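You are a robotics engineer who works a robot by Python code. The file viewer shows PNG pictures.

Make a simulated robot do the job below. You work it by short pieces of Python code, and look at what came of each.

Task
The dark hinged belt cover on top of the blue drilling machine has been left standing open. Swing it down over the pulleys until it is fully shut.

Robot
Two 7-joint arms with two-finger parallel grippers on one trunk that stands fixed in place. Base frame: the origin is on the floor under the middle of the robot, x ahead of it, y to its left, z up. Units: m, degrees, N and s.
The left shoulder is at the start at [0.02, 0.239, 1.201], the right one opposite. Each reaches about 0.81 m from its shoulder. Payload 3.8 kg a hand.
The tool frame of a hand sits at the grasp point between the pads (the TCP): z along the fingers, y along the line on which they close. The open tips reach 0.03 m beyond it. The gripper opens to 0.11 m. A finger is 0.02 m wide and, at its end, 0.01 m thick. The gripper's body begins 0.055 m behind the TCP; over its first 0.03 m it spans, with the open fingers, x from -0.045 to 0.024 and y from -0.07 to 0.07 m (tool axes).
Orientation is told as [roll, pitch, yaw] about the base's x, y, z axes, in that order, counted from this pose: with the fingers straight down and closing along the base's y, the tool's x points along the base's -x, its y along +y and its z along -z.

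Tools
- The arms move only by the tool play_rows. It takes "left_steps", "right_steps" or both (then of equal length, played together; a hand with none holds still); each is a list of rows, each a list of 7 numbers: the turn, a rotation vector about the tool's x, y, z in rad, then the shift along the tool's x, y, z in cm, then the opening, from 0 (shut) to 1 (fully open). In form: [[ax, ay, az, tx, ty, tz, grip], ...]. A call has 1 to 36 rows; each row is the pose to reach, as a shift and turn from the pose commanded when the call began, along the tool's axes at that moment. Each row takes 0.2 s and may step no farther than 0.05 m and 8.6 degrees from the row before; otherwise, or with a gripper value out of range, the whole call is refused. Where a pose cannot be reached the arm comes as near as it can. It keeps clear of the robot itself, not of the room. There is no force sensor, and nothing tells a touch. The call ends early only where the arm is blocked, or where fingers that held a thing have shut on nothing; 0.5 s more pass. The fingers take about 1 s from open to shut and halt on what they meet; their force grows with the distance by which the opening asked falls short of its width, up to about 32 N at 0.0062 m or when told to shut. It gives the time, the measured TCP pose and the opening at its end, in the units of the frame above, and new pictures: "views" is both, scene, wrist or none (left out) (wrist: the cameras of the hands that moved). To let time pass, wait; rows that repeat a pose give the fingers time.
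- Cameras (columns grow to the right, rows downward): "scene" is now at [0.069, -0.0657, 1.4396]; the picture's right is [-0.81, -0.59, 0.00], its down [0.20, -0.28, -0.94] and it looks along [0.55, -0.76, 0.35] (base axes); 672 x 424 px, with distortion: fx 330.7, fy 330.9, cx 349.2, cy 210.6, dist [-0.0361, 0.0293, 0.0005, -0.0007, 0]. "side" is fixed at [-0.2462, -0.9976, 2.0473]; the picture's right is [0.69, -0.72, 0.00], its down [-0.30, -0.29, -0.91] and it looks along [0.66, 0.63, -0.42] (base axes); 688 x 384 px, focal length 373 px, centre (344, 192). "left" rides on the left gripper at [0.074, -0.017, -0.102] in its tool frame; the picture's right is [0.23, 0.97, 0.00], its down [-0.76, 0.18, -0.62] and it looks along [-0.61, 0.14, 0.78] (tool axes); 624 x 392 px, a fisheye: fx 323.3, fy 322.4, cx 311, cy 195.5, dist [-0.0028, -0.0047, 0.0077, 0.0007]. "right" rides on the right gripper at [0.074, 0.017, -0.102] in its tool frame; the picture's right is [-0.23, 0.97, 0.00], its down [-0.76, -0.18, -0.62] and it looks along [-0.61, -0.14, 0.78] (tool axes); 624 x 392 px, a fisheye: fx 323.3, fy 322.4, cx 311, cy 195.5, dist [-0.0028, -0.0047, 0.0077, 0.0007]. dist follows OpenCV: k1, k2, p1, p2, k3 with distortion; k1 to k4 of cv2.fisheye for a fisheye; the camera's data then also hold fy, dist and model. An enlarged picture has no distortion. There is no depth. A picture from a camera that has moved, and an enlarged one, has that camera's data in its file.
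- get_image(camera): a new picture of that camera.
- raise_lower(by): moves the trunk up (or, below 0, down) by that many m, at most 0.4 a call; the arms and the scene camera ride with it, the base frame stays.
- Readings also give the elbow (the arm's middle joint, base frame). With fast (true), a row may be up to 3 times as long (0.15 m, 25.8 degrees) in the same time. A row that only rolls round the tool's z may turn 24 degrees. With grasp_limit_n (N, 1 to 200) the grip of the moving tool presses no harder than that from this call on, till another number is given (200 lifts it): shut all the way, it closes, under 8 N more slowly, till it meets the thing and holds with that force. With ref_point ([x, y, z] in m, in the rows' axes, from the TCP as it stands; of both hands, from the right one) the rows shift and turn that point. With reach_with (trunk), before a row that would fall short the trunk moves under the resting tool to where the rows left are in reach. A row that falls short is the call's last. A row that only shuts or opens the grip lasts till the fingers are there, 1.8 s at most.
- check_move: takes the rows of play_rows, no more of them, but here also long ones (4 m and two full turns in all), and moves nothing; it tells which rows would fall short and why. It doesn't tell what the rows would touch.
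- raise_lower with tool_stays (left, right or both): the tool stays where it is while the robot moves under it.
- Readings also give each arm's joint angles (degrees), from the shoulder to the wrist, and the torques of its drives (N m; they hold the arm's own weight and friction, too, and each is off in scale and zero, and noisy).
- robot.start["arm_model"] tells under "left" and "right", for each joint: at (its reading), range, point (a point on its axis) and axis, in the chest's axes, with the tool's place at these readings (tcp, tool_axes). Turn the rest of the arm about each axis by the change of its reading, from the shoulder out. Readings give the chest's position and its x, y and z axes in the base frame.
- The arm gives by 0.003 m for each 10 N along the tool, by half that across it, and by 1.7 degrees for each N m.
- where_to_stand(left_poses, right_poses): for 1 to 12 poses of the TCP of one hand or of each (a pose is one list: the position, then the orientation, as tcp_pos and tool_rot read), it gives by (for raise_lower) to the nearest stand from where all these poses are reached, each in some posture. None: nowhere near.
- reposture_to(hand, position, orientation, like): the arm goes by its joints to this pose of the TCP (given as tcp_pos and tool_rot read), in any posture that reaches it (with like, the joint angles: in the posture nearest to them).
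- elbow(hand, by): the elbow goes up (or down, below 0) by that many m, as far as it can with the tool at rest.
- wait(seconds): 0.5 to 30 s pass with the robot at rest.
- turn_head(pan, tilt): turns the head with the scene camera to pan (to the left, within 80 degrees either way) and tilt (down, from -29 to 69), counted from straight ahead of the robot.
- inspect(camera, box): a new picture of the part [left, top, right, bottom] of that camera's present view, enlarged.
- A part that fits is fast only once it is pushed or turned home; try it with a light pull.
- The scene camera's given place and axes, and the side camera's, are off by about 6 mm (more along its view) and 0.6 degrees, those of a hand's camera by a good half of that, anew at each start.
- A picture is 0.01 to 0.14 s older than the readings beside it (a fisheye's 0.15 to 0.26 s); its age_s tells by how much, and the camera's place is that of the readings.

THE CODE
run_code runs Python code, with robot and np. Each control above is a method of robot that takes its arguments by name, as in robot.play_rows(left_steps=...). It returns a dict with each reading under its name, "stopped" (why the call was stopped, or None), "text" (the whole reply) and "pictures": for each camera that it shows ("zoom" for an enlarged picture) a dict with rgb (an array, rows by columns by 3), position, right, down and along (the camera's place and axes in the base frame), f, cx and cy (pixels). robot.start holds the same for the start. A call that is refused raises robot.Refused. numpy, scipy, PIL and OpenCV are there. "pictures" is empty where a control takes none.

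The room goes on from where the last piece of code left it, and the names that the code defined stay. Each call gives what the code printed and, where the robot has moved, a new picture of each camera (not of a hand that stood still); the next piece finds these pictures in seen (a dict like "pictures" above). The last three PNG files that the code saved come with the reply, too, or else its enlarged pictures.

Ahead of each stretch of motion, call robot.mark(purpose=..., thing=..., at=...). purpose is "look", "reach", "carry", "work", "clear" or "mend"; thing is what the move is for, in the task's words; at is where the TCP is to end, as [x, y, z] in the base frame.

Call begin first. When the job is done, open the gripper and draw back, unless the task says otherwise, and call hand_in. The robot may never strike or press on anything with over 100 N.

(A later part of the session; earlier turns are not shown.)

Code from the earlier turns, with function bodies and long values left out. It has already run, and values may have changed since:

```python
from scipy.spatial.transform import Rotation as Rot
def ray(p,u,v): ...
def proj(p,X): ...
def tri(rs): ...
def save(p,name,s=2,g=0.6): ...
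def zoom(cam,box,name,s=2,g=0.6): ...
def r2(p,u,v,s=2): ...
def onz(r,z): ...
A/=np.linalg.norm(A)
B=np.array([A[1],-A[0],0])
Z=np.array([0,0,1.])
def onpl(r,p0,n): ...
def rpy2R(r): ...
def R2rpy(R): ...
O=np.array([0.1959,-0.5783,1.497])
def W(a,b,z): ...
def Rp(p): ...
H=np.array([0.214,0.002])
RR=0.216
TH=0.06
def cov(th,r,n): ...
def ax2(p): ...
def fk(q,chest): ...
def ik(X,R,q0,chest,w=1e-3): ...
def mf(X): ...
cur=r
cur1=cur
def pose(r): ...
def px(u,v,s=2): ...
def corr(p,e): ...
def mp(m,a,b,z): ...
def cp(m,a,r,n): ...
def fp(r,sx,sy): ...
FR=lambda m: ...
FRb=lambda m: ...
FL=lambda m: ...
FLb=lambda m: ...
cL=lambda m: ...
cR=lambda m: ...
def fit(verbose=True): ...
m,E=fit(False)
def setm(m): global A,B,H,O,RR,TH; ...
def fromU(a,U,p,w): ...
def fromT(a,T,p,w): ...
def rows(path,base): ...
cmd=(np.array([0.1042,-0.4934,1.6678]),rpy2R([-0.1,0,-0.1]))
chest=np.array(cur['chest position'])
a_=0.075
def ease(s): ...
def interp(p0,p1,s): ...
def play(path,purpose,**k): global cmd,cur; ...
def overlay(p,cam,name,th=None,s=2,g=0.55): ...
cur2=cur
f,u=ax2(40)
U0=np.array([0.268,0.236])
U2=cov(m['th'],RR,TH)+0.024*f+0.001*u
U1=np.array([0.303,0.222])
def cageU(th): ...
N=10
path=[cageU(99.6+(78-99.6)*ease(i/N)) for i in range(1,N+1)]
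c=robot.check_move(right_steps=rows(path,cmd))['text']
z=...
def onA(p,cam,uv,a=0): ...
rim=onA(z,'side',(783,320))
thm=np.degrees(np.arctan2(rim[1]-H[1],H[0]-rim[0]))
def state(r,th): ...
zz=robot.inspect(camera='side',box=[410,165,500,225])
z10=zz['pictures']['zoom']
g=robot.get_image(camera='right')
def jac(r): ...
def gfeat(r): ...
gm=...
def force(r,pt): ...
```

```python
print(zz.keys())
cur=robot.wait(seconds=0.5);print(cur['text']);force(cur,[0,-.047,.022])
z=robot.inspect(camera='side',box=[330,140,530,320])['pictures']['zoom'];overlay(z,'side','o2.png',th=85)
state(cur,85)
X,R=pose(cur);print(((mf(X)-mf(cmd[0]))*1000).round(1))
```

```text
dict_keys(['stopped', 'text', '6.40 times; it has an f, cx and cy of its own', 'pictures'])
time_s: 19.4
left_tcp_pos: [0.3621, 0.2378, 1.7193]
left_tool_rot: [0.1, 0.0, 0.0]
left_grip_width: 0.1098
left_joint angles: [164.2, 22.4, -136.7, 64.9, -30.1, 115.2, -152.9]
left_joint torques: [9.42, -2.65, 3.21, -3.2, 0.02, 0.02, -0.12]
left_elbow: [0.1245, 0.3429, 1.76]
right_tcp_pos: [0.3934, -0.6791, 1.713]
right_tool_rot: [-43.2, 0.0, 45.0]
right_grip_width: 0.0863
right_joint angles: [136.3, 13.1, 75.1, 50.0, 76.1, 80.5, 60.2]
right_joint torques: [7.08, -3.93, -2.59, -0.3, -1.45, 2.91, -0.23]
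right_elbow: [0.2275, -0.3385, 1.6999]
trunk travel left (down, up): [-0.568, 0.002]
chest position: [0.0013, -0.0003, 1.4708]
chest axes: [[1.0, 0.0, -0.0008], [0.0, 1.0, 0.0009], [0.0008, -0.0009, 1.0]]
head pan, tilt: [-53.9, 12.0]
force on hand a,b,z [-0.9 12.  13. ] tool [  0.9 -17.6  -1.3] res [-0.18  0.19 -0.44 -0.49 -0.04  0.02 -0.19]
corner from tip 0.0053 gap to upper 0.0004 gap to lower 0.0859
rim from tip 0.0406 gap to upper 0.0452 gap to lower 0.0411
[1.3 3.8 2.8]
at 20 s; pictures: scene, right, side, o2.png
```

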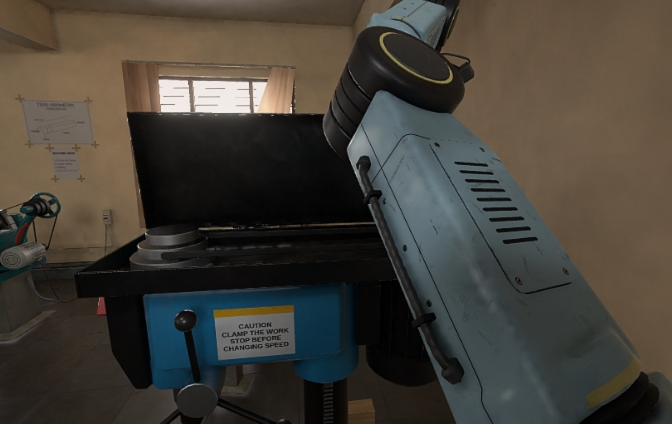

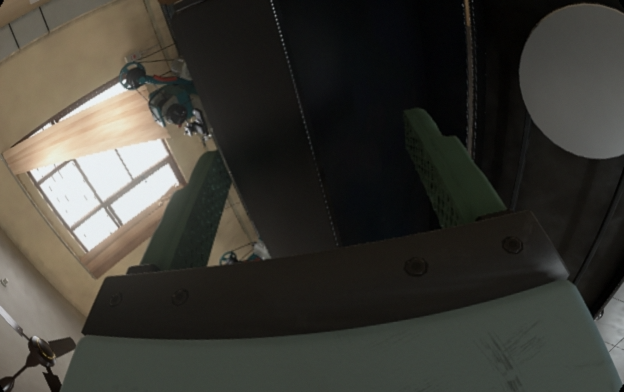

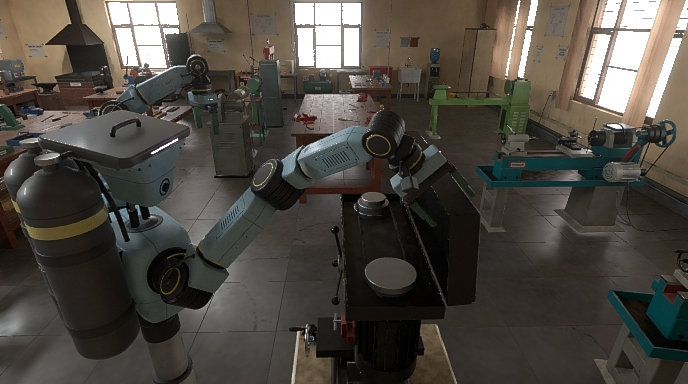

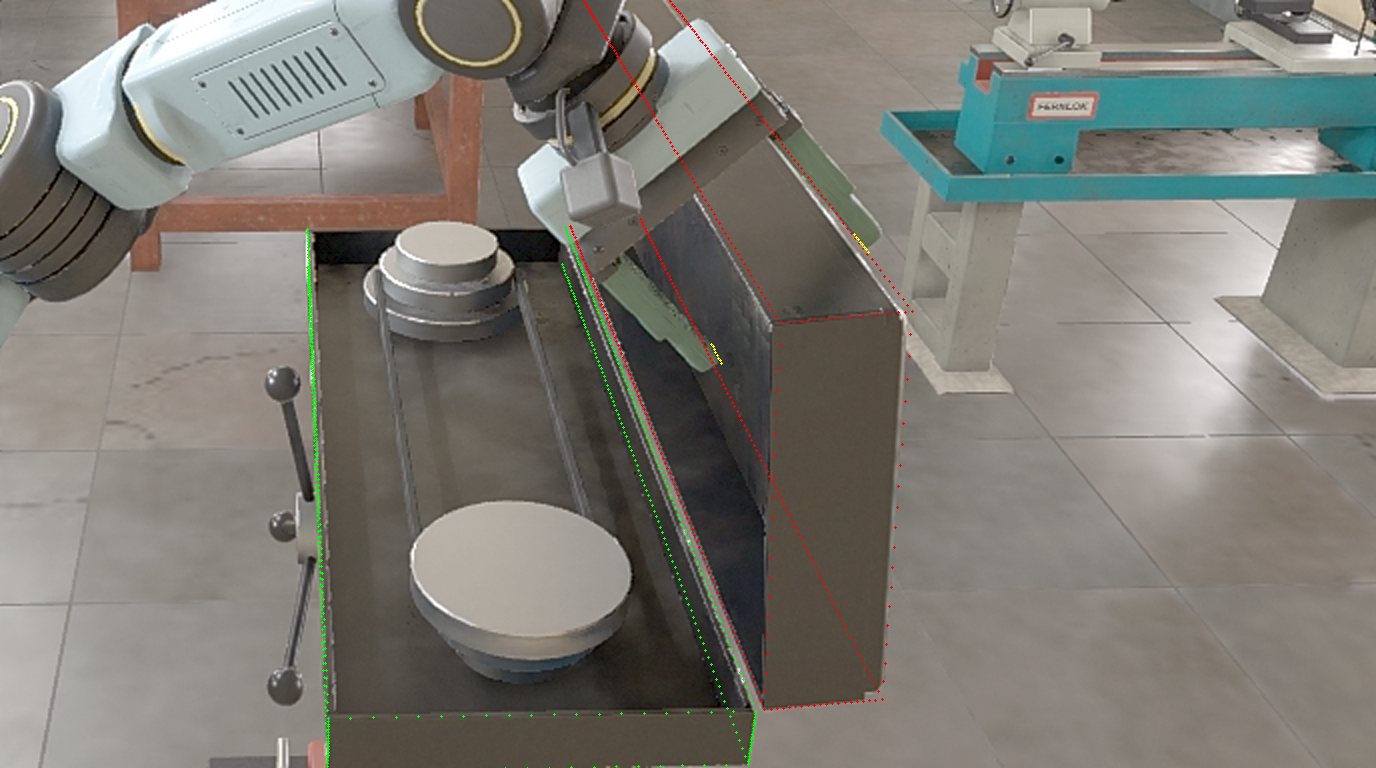

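```python
WG=0.094
def push(th,off=None):
    p=np.interp(th,[0,15,40,55,68,84],[33,35,39,45,49,48])
    if off is None: off=np.interp(th,[0,50,76,82,84],[0,0,-.001,.001,.006])
    f,u=ax2(p);d=0.029
    U=cov(th,RR,TH)+d*f+off*u if th>=p else cov(th,RR-d,TH+off)
    return fromU(a_,U,p,WG)
g=push(84);f,u=ax2(48);u3=u[0]*B+u[1]*Z
path=[(cmd[0]+0.003*u3,cmd[1],WG)]
st=(cmd[0]+0.005*u3,cmd[1],WG)
path+=[interp(st,g,s) for s in (0.05,0.3,0.7,1.0)]
N=20
path+=[push(84+(40-84)*ease(i/N)) for i in range(1,N+1)]
print(np.round(rows(path,cmd)[:8],3))
c=robot.check_move(right_steps=rows(path,cmd))['text'];print(c)
if c.startswith('every'):
    play(path,'work',grasp_limit_n=200)
    force(cur,[0,-.047,.005])
    z=robot.inspect(camera='side',box=[300,150,500,330])['pictures']['zoom'];overlay(z,'side','o2.png',th=40)
```

```text
[[ 0.000e+00  0.000e+00  0.000e+00  0.000e+00 -3.000e-01 -0.000e+00
   8.550e-01]
 [ 0.000e+00  0.000e+00  0.000e+00 -0.000e+00 -4.980e-01  1.010e-01
   8.550e-01]
 [ 0.000e+00  0.000e+00  0.000e+00 -0.000e+00 -4.860e-01  6.050e-01
   8.550e-01]
 [ 0.000e+00  0.000e+00  0.000e+00  0.000e+00 -4.680e-01  1.413e+00
   8.550e-01]
 [ 0.000e+00  0.000e+00  0.000e+00  0.000e+00 -4.540e-01  2.018e+00
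   8.550e-01]
 [-0.000e+00 -0.000e+00 -0.000e+00  0.000e+00 -2.960e-01  1.921e+00
   8.550e-01]
 [-1.000e-03 -0.000e+00 -0.000e+00 -0.000e+00  1.580e-01  1.646e+00
   8.550e-01]
 [-3.000e-03 -0.000e+00 -0.000e+00  0.000e+00  7.370e-01  1.219e+00
   8.550e-01]]
every row is in reach
stopped None
time_s: 27.4
right_tcp_pos: [0.2874, -0.5742, 1.6536]
right_tool_rot: [-51.4, 0.0, 45.0]
right_grip_width: 0.0945
right_joint angles: [136.6, -15.0, 74.0, 107.8, 82.6, 71.6, 27.0]
right_joint torques: [6.83, -1.21, -3.24, -2.53, -0.37, 0.12, -0.06]
right_elbow: [0.2344, -0.1834, 1.7107]
right joints allow a turn about the tool's z of: [140.0, -210.0]
trunk travel left (down, up): [-0.568, 0.002]
chest position: [0.0003, 0.0001, 1.4715]
chest axes: [[1.0, 0.0, 0.0001], [0.0, 1.0, -0.0002], [-0.0001, 0.0002, 1.0]]
head pan, tilt: [-53.9, 12.0]
err mm (a,b,z) [ 0.7 -1.7  2. ] deg [0.4  0.03 0.03]
force on hand a,b,z [0.4 1.  5.7] tool [-0.4 -5.1 -2.8] res [-0.14 -0.06 -0.07  0.28  0.05 -0.02 -0.08]
at 27 s; pictures: scene, right, side, o2.png
```

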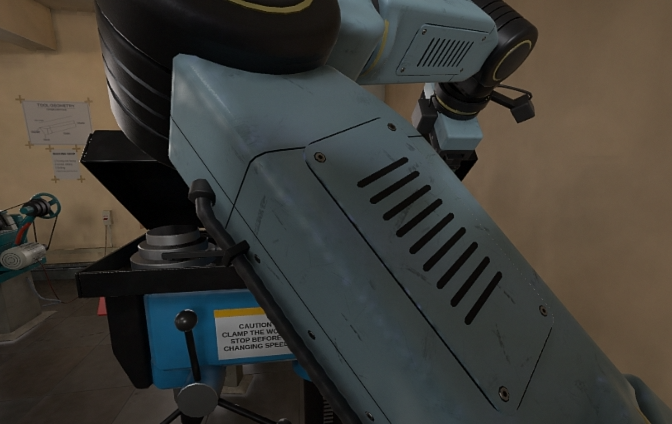

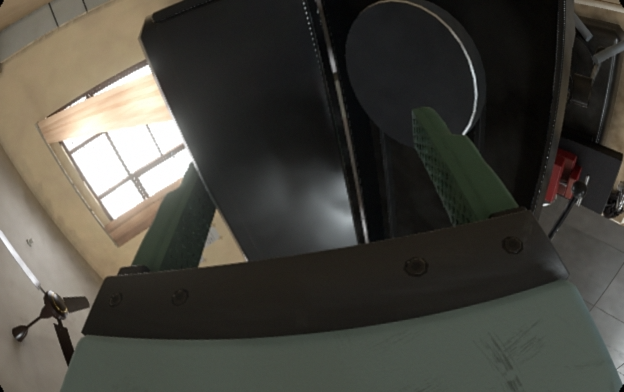

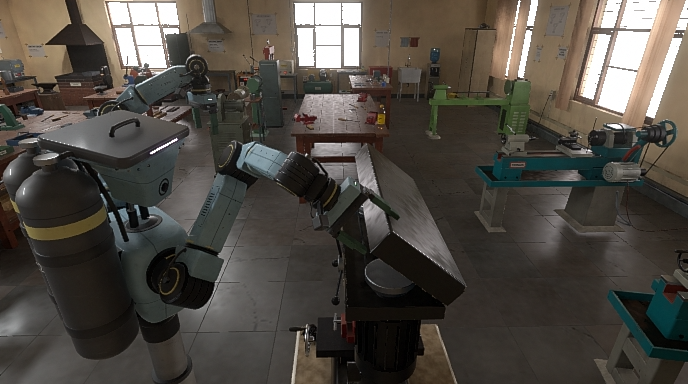

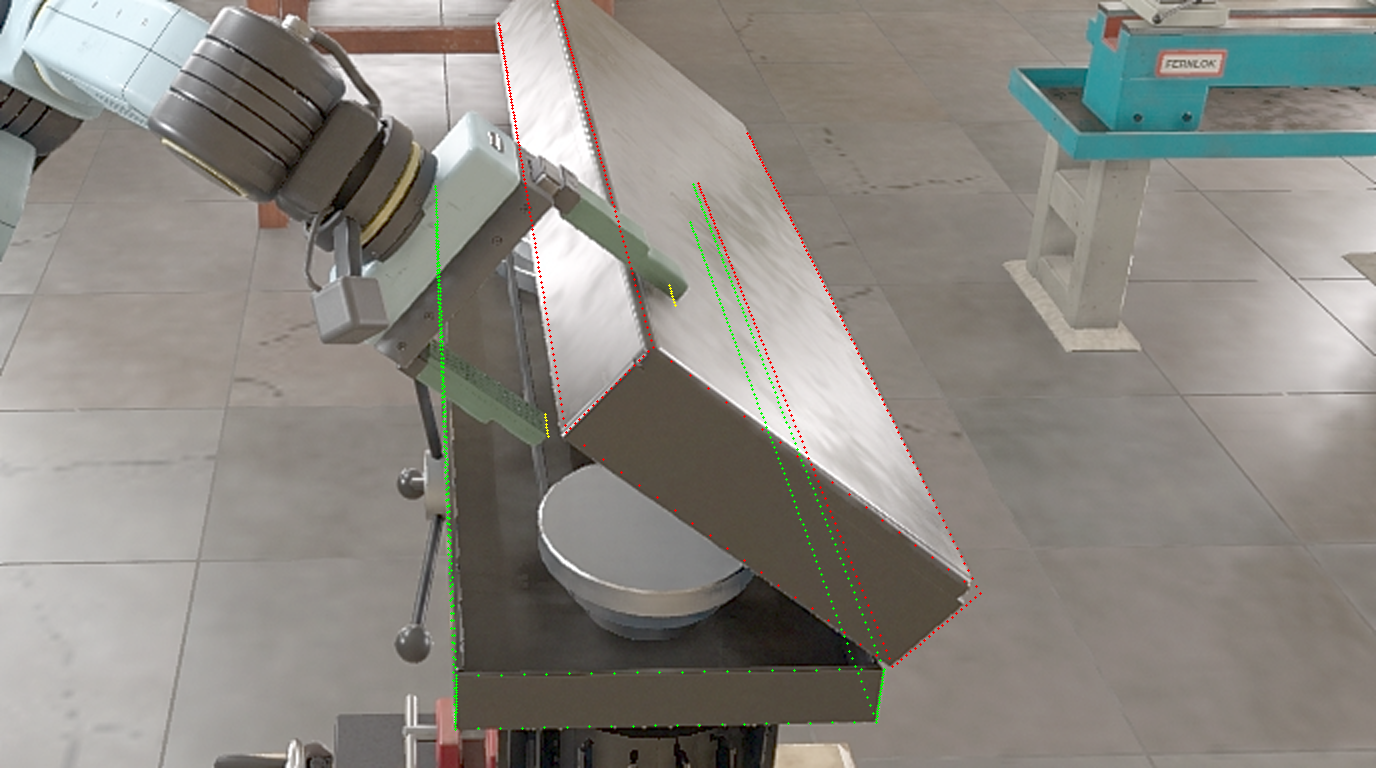

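```python
N=11
path=[push(40+(15-40)*ease(i/N)) for i in range(1,N+1)]
rest=[push(t) for t in (10,5,0,-1.5)]
for X,R,w in path[2::2]+rest:
    print('lower tip inner/outer',mf(X+R@[0,w/2,.03])[1:].round(4),mf(X+R@[0,w/2+.01,.03])[1:].round(4))
c=robot.check_move(right_steps=rows(path+rest,cmd))['text'];print(c)
if c.startswith('every'):
    play(path,'work')
    force(cur,[0,-.047,.03])
    z=robot.inspect(camera='side',box=[290,190,490,335])['pictures']['zoom'];overlay(z,'side','o2.png',th=15)
```

```text
lower tip inner/outer [0.0368 0.0809] [0.0306 0.073 ]
lower tip inner/outer [0.0221 0.0662] [0.016  0.0582]
lower tip inner/outer [0.0081 0.0487] [0.0022 0.0406]
lower tip inner/outer [-0.0016  0.0335] [-0.0074  0.0253]
lower tip inner/outer [-0.0051  0.027 ] [-0.0109  0.0188]
lower tip inner/outer [-0.0126  0.0117] [-0.0182  0.0035]
lower tip inner/outer [-0.0187 -0.0042] [-0.0242 -0.0125]
lower tip inner/outer [-0.0235 -0.0207] [-0.0289 -0.029 ]
lower tip inner/outer [-0.0249 -0.0255] [-0.0303 -0.0339]
every row is in reach
stopped None
time_s: 30.7
right_tcp_pos: [0.2475, -0.5327, 1.5884]
right_tool_rot: [-55.2, 0.0, 45.3]
right_grip_width: 0.0941
right_joint angles: [110.9, -10.7, 52.1, 130.3, 101.6, 96.6, 13.1]
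right_joint torques: [8.48, -1.11, -4.86, -3.16, 0.19, -0.09, 0.04]
right_elbow: [0.3132, -0.201, 1.5992]
right joints allow a turn about the tool's z of: [160.0, -190.0]
trunk travel left (down, up): [-0.568, 0.002]
chest position: [0.0002, -0.0, 1.4712]
chest axes: [[1.0, 0.0, 0.0002], [0.0, 1.0, -0.0001], [-0.0002, 0.0001, 1.0]]
head pan, tilt: [-53.9, 12.0]
err mm (a,b,z) [ 1.8 -1.5  0.3] deg [ 0.2  -0.21 -0.15]
force on hand a,b,z [0.  1.6 1.6] tool [-0.  -2.2  0.4] res [-0.59 -0.15 -0.46 -0.06 -0.03 -0.03  0.04]
at 31 s; pictures: scene, right, side, o2.png
```

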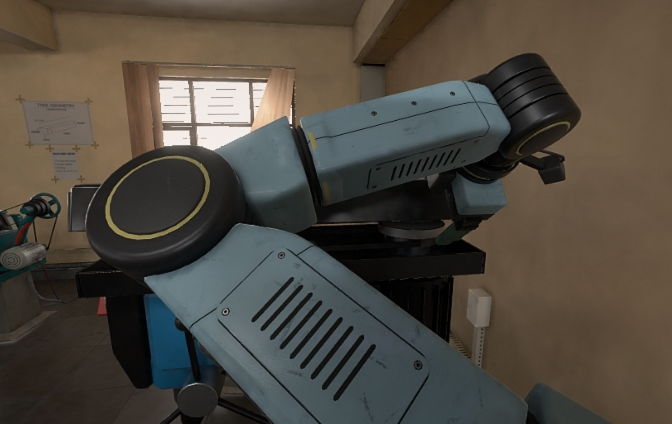

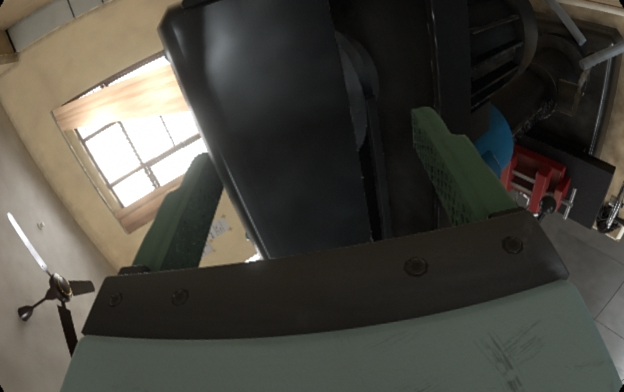

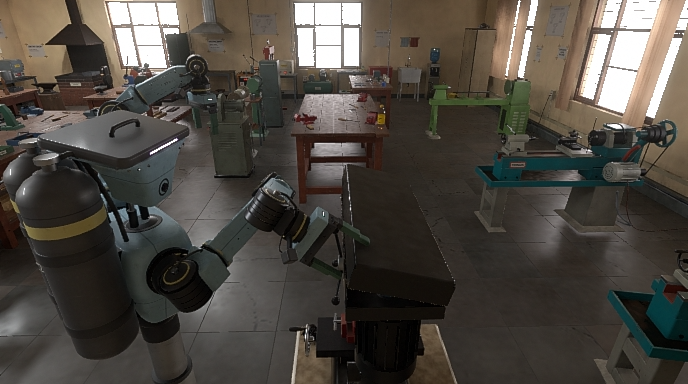

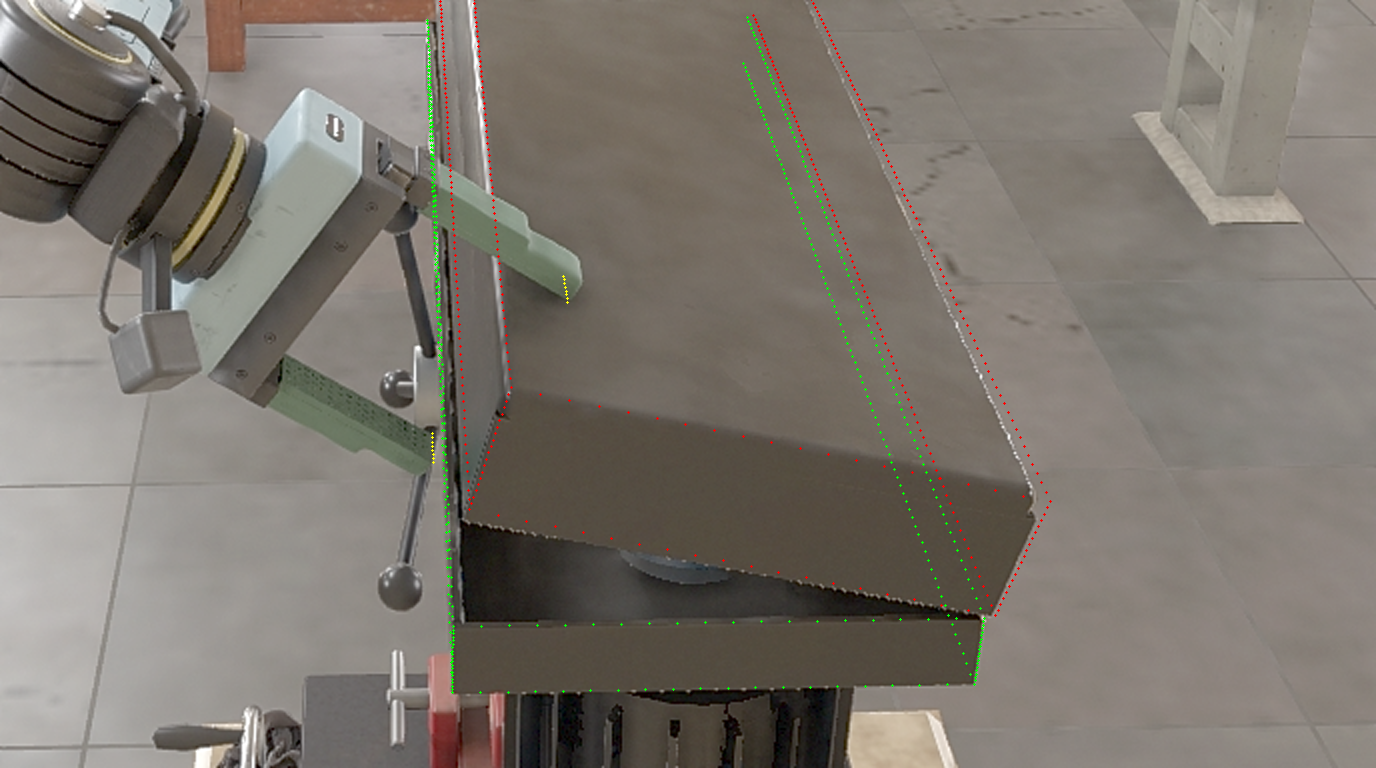

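```python
N=10
path=[push(15+(-1.0-15)*ease(i/N)) for i in range(1,N+1)]
play(path,'work')
force(cur,[0,-.047,.03])
z=robot.inspect(camera='side',box=[290,220,470,335])['pictures']['zoom'];overlay(z,'side','o2.png',th=0);save(z,'a.png')
zr=zoom('right',[200,0,560,260],'b.png',s=1,g=.45)
```

```text
stopped None
time_s: 32.9
right_tcp_pos: [0.2347, -0.5205, 1.5433]
right_tool_rot: [-58.2, 0.1, 45.2]
right_grip_width: 0.0967
right_joint angles: [107.2, -12.4, 55.2, 141.9, 107.9, 96.7, 5.3]
right_joint torques: [5.94, 0.01, 0.33, 0.31, -3.18, 0.49, -0.17]
right_elbow: [0.3213, -0.1924, 1.5806]
right joints allow a turn about the tool's z of: [170.0, -180.0]
trunk travel left (down, up): [-0.568, 0.002]
chest position: [0.0005, -0.0003, 1.4714]
chest axes: [[1.0, 0.0, 0.0], [0.0, 1.0, 0.0], [0.0, 0.0, 1.0]]
head pan, tilt: [-53.9, 12.0]
err mm (a,b,z) [1.4 2.1 6.1] deg [ 1.2  -0.08 -0.17]
force on hand a,b,z [-1.3  8.  15.6] tool [  1.3 -17.5  -1.4] res [ 0.21 -0.33  0.08 -0.12 -0.05 -0.09 -0.11]
at 33 s; pictures: scene, right, side, o2.png, a.png, b.png
```

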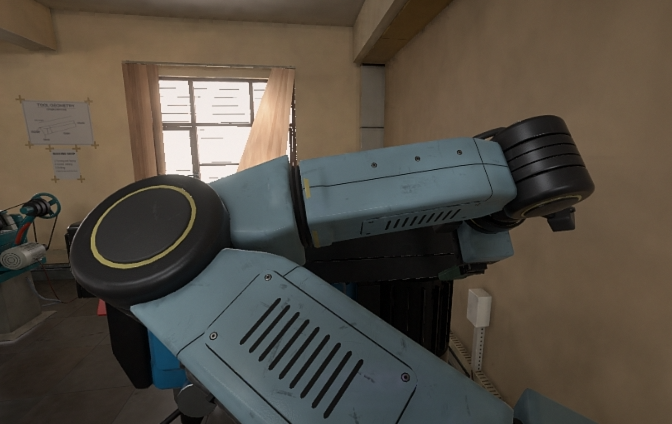

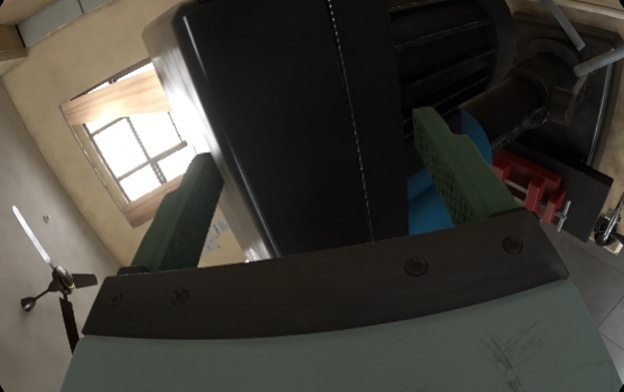

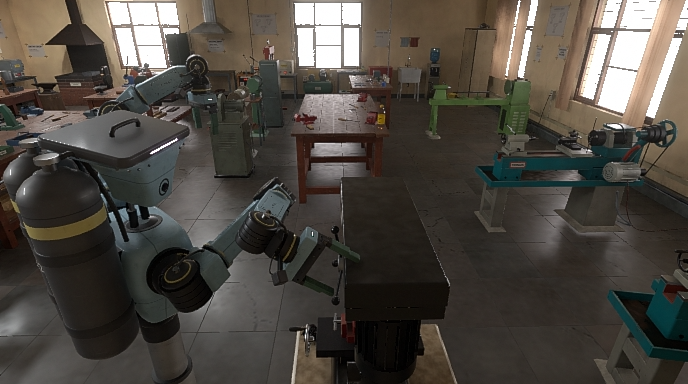

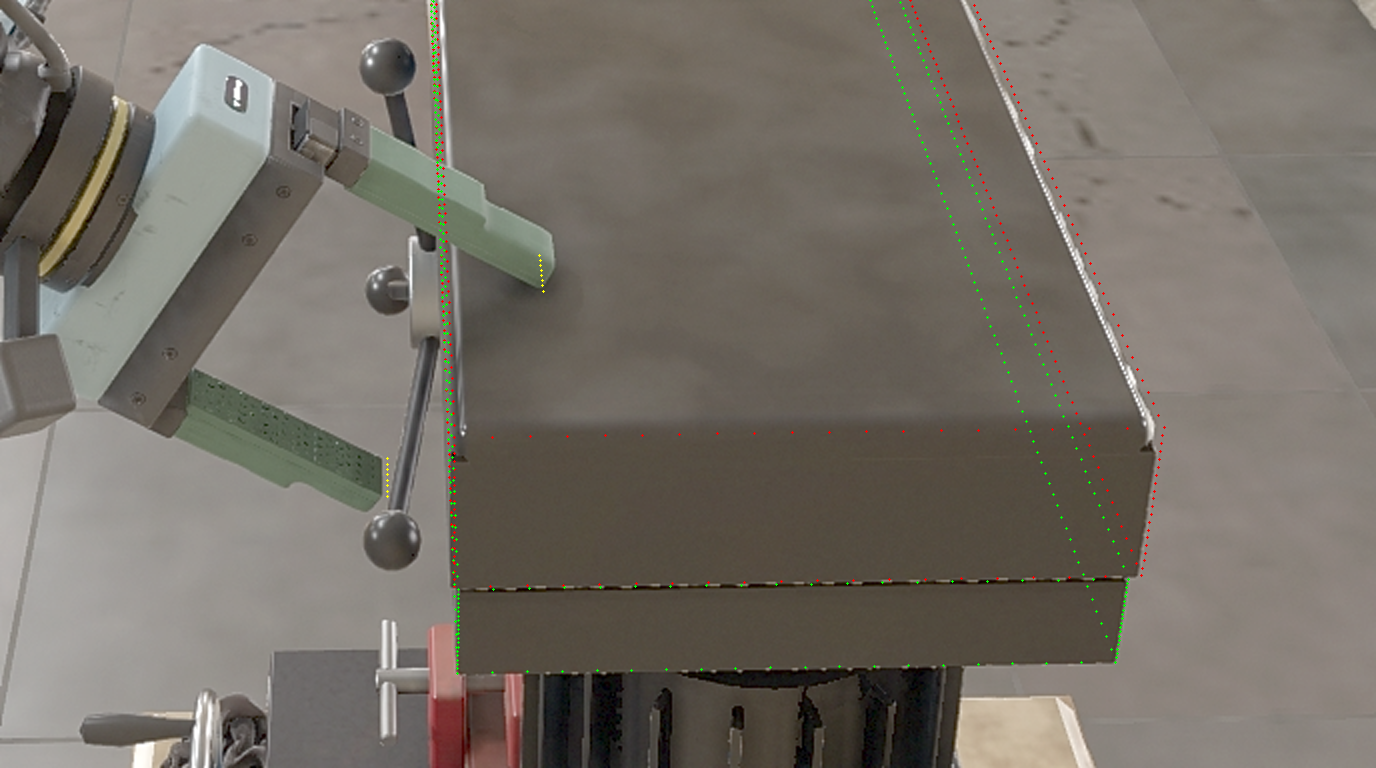

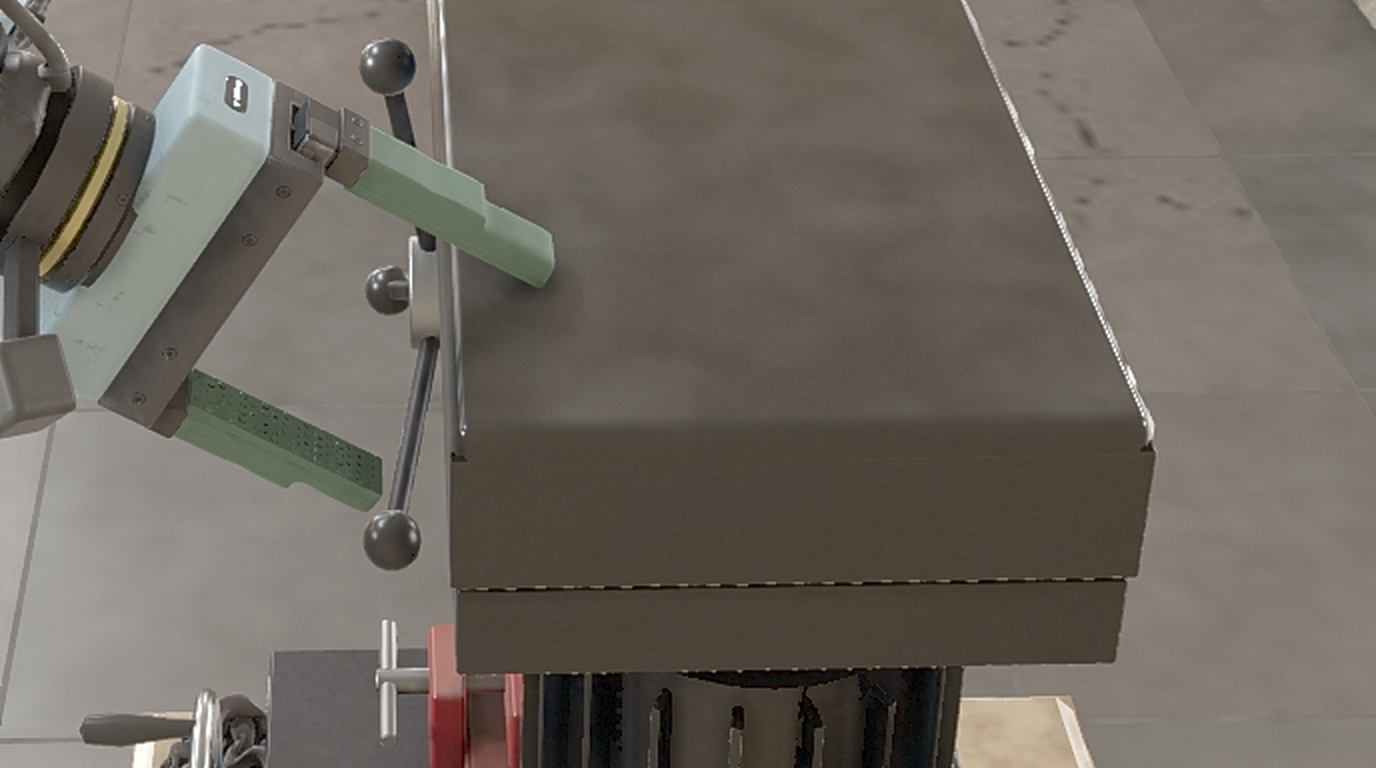

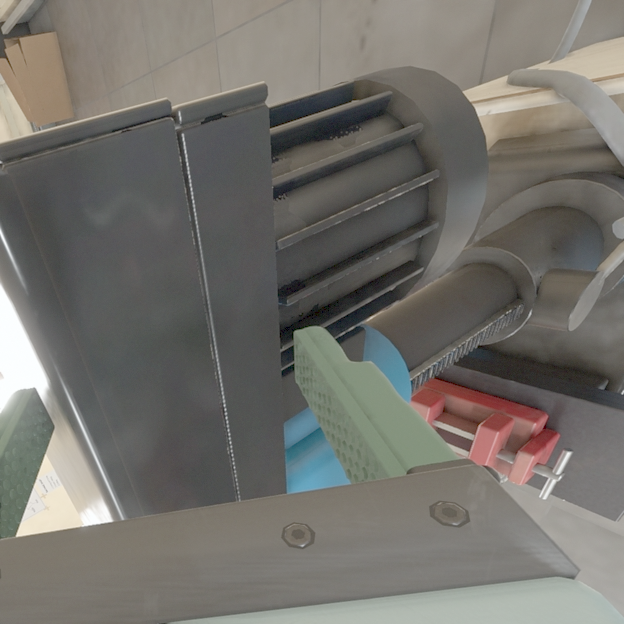

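```python
s0=mf(cmd[0]);s1=s0+[0,0.0,0.07];s2=np.array([0.04,-0.085,0.165])
N=11;path=[]
for i in range(1,N+1):
    s=ease(i/N);path.append((W(*((1-s)**2*s0+2*s*(1-s)*s1+s*s*s2)),Rp(33+15*s),0.11))
c=robot.check_move(right_steps=rows(path,cmd))['text'];print(c)
if c.startswith('every'):
    play(path,'clear')
    zoom('side',[290,165,500,340],'a.png');zoom('scene',[40,170,520,350],'b.png')
```

```text
every row is in reach
stopped None
time_s: 35.5
right_tcp_pos: [0.1654, -0.5009, 1.6705]
right_tool_rot: [-42.0, -0.1, 45.0]
right_grip_width: 0.1099
right_joint angles: [128.4, -8.7, 41.9, 114.6, 72.4, 104.6, 13.1]
right_joint torques: [6.77, -1.45, -3.85, -4.4, 0.77, -0.23, -0.04]
right_elbow: [0.2567, -0.2106, 1.6903]
right joints allow a turn about the tool's z of: [160.0, -190.0]
trunk travel left (down, up): [-0.568, 0.002]
chest position: [0.0001, -0.0002, 1.4726]
chest axes: [[1.0, 0.0, -0.0001], [0.0, 1.0, 0.0], [0.0001, 0.0, 1.0]]
head pan, tilt: [-53.9, 12.0]
err mm (a,b,z) [1.3 0.2 0.2] deg [ 0.   -0.04  0.1 ]
at 35 s; pictures: scene, right, side, a.png, b.png
```

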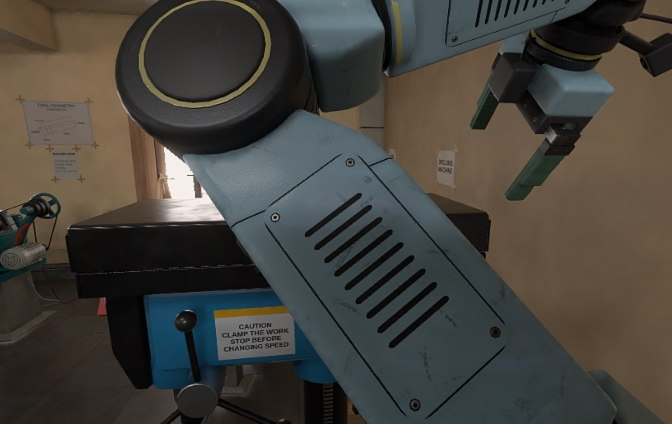

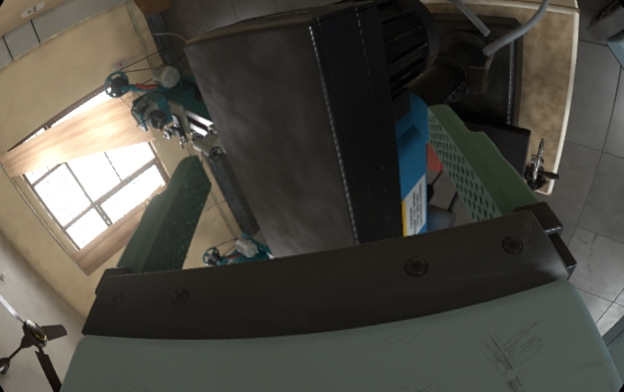

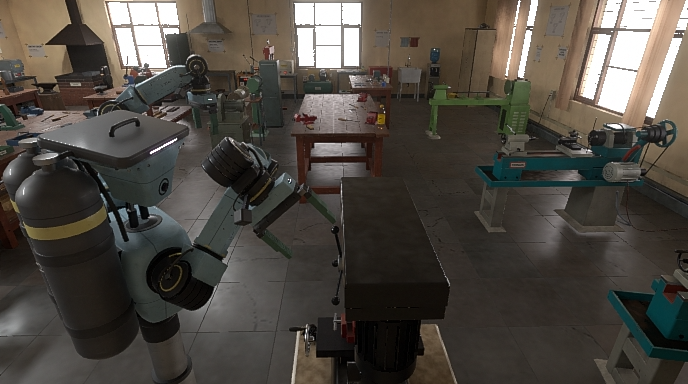

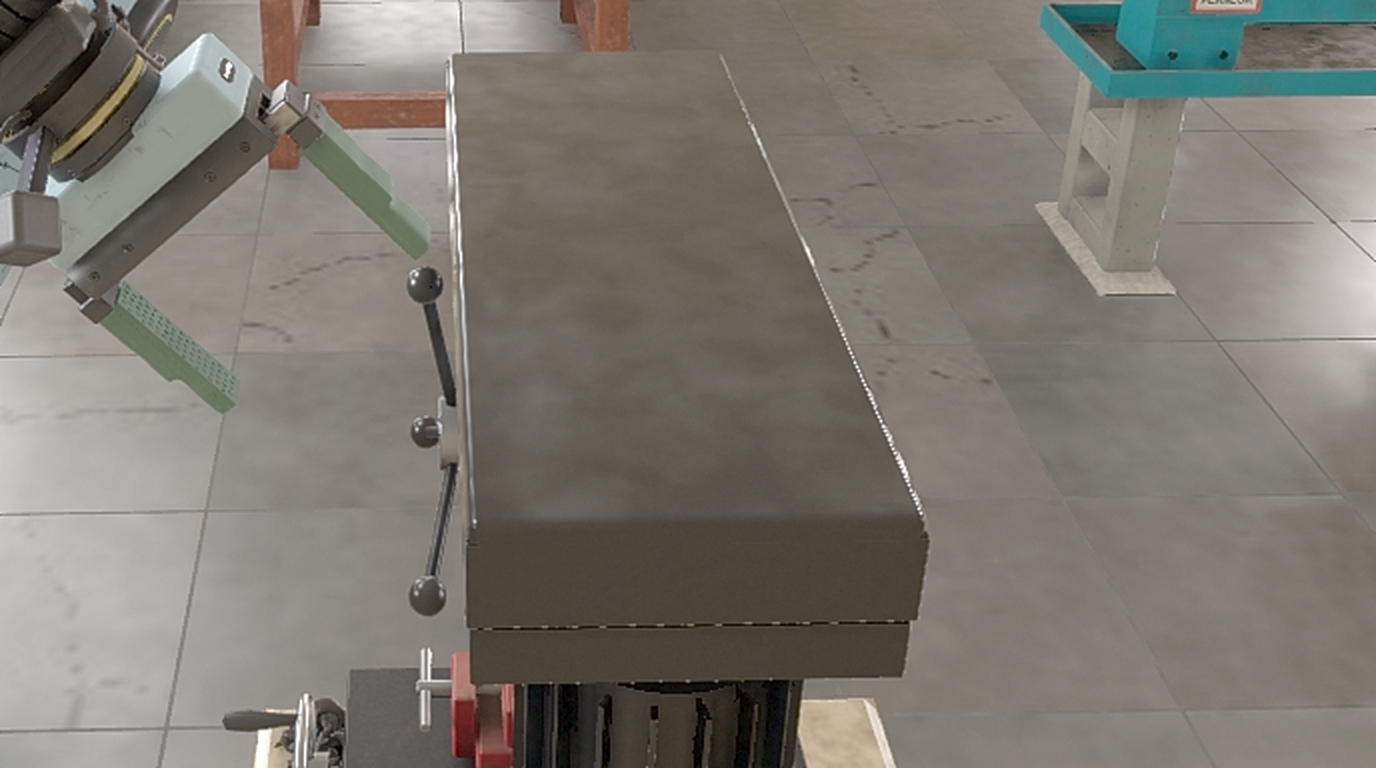

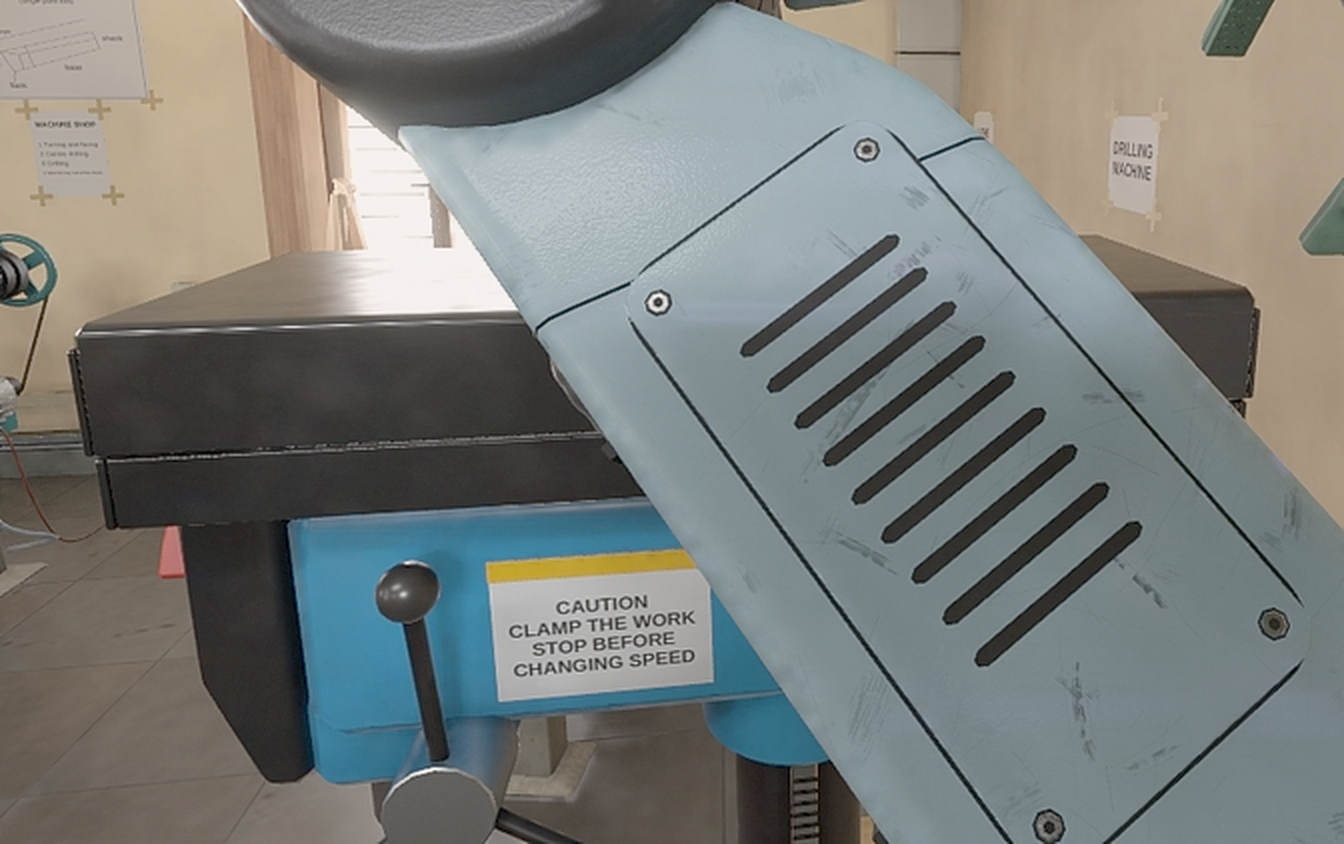

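Request:
hand_in()

```text
Handed in.
```

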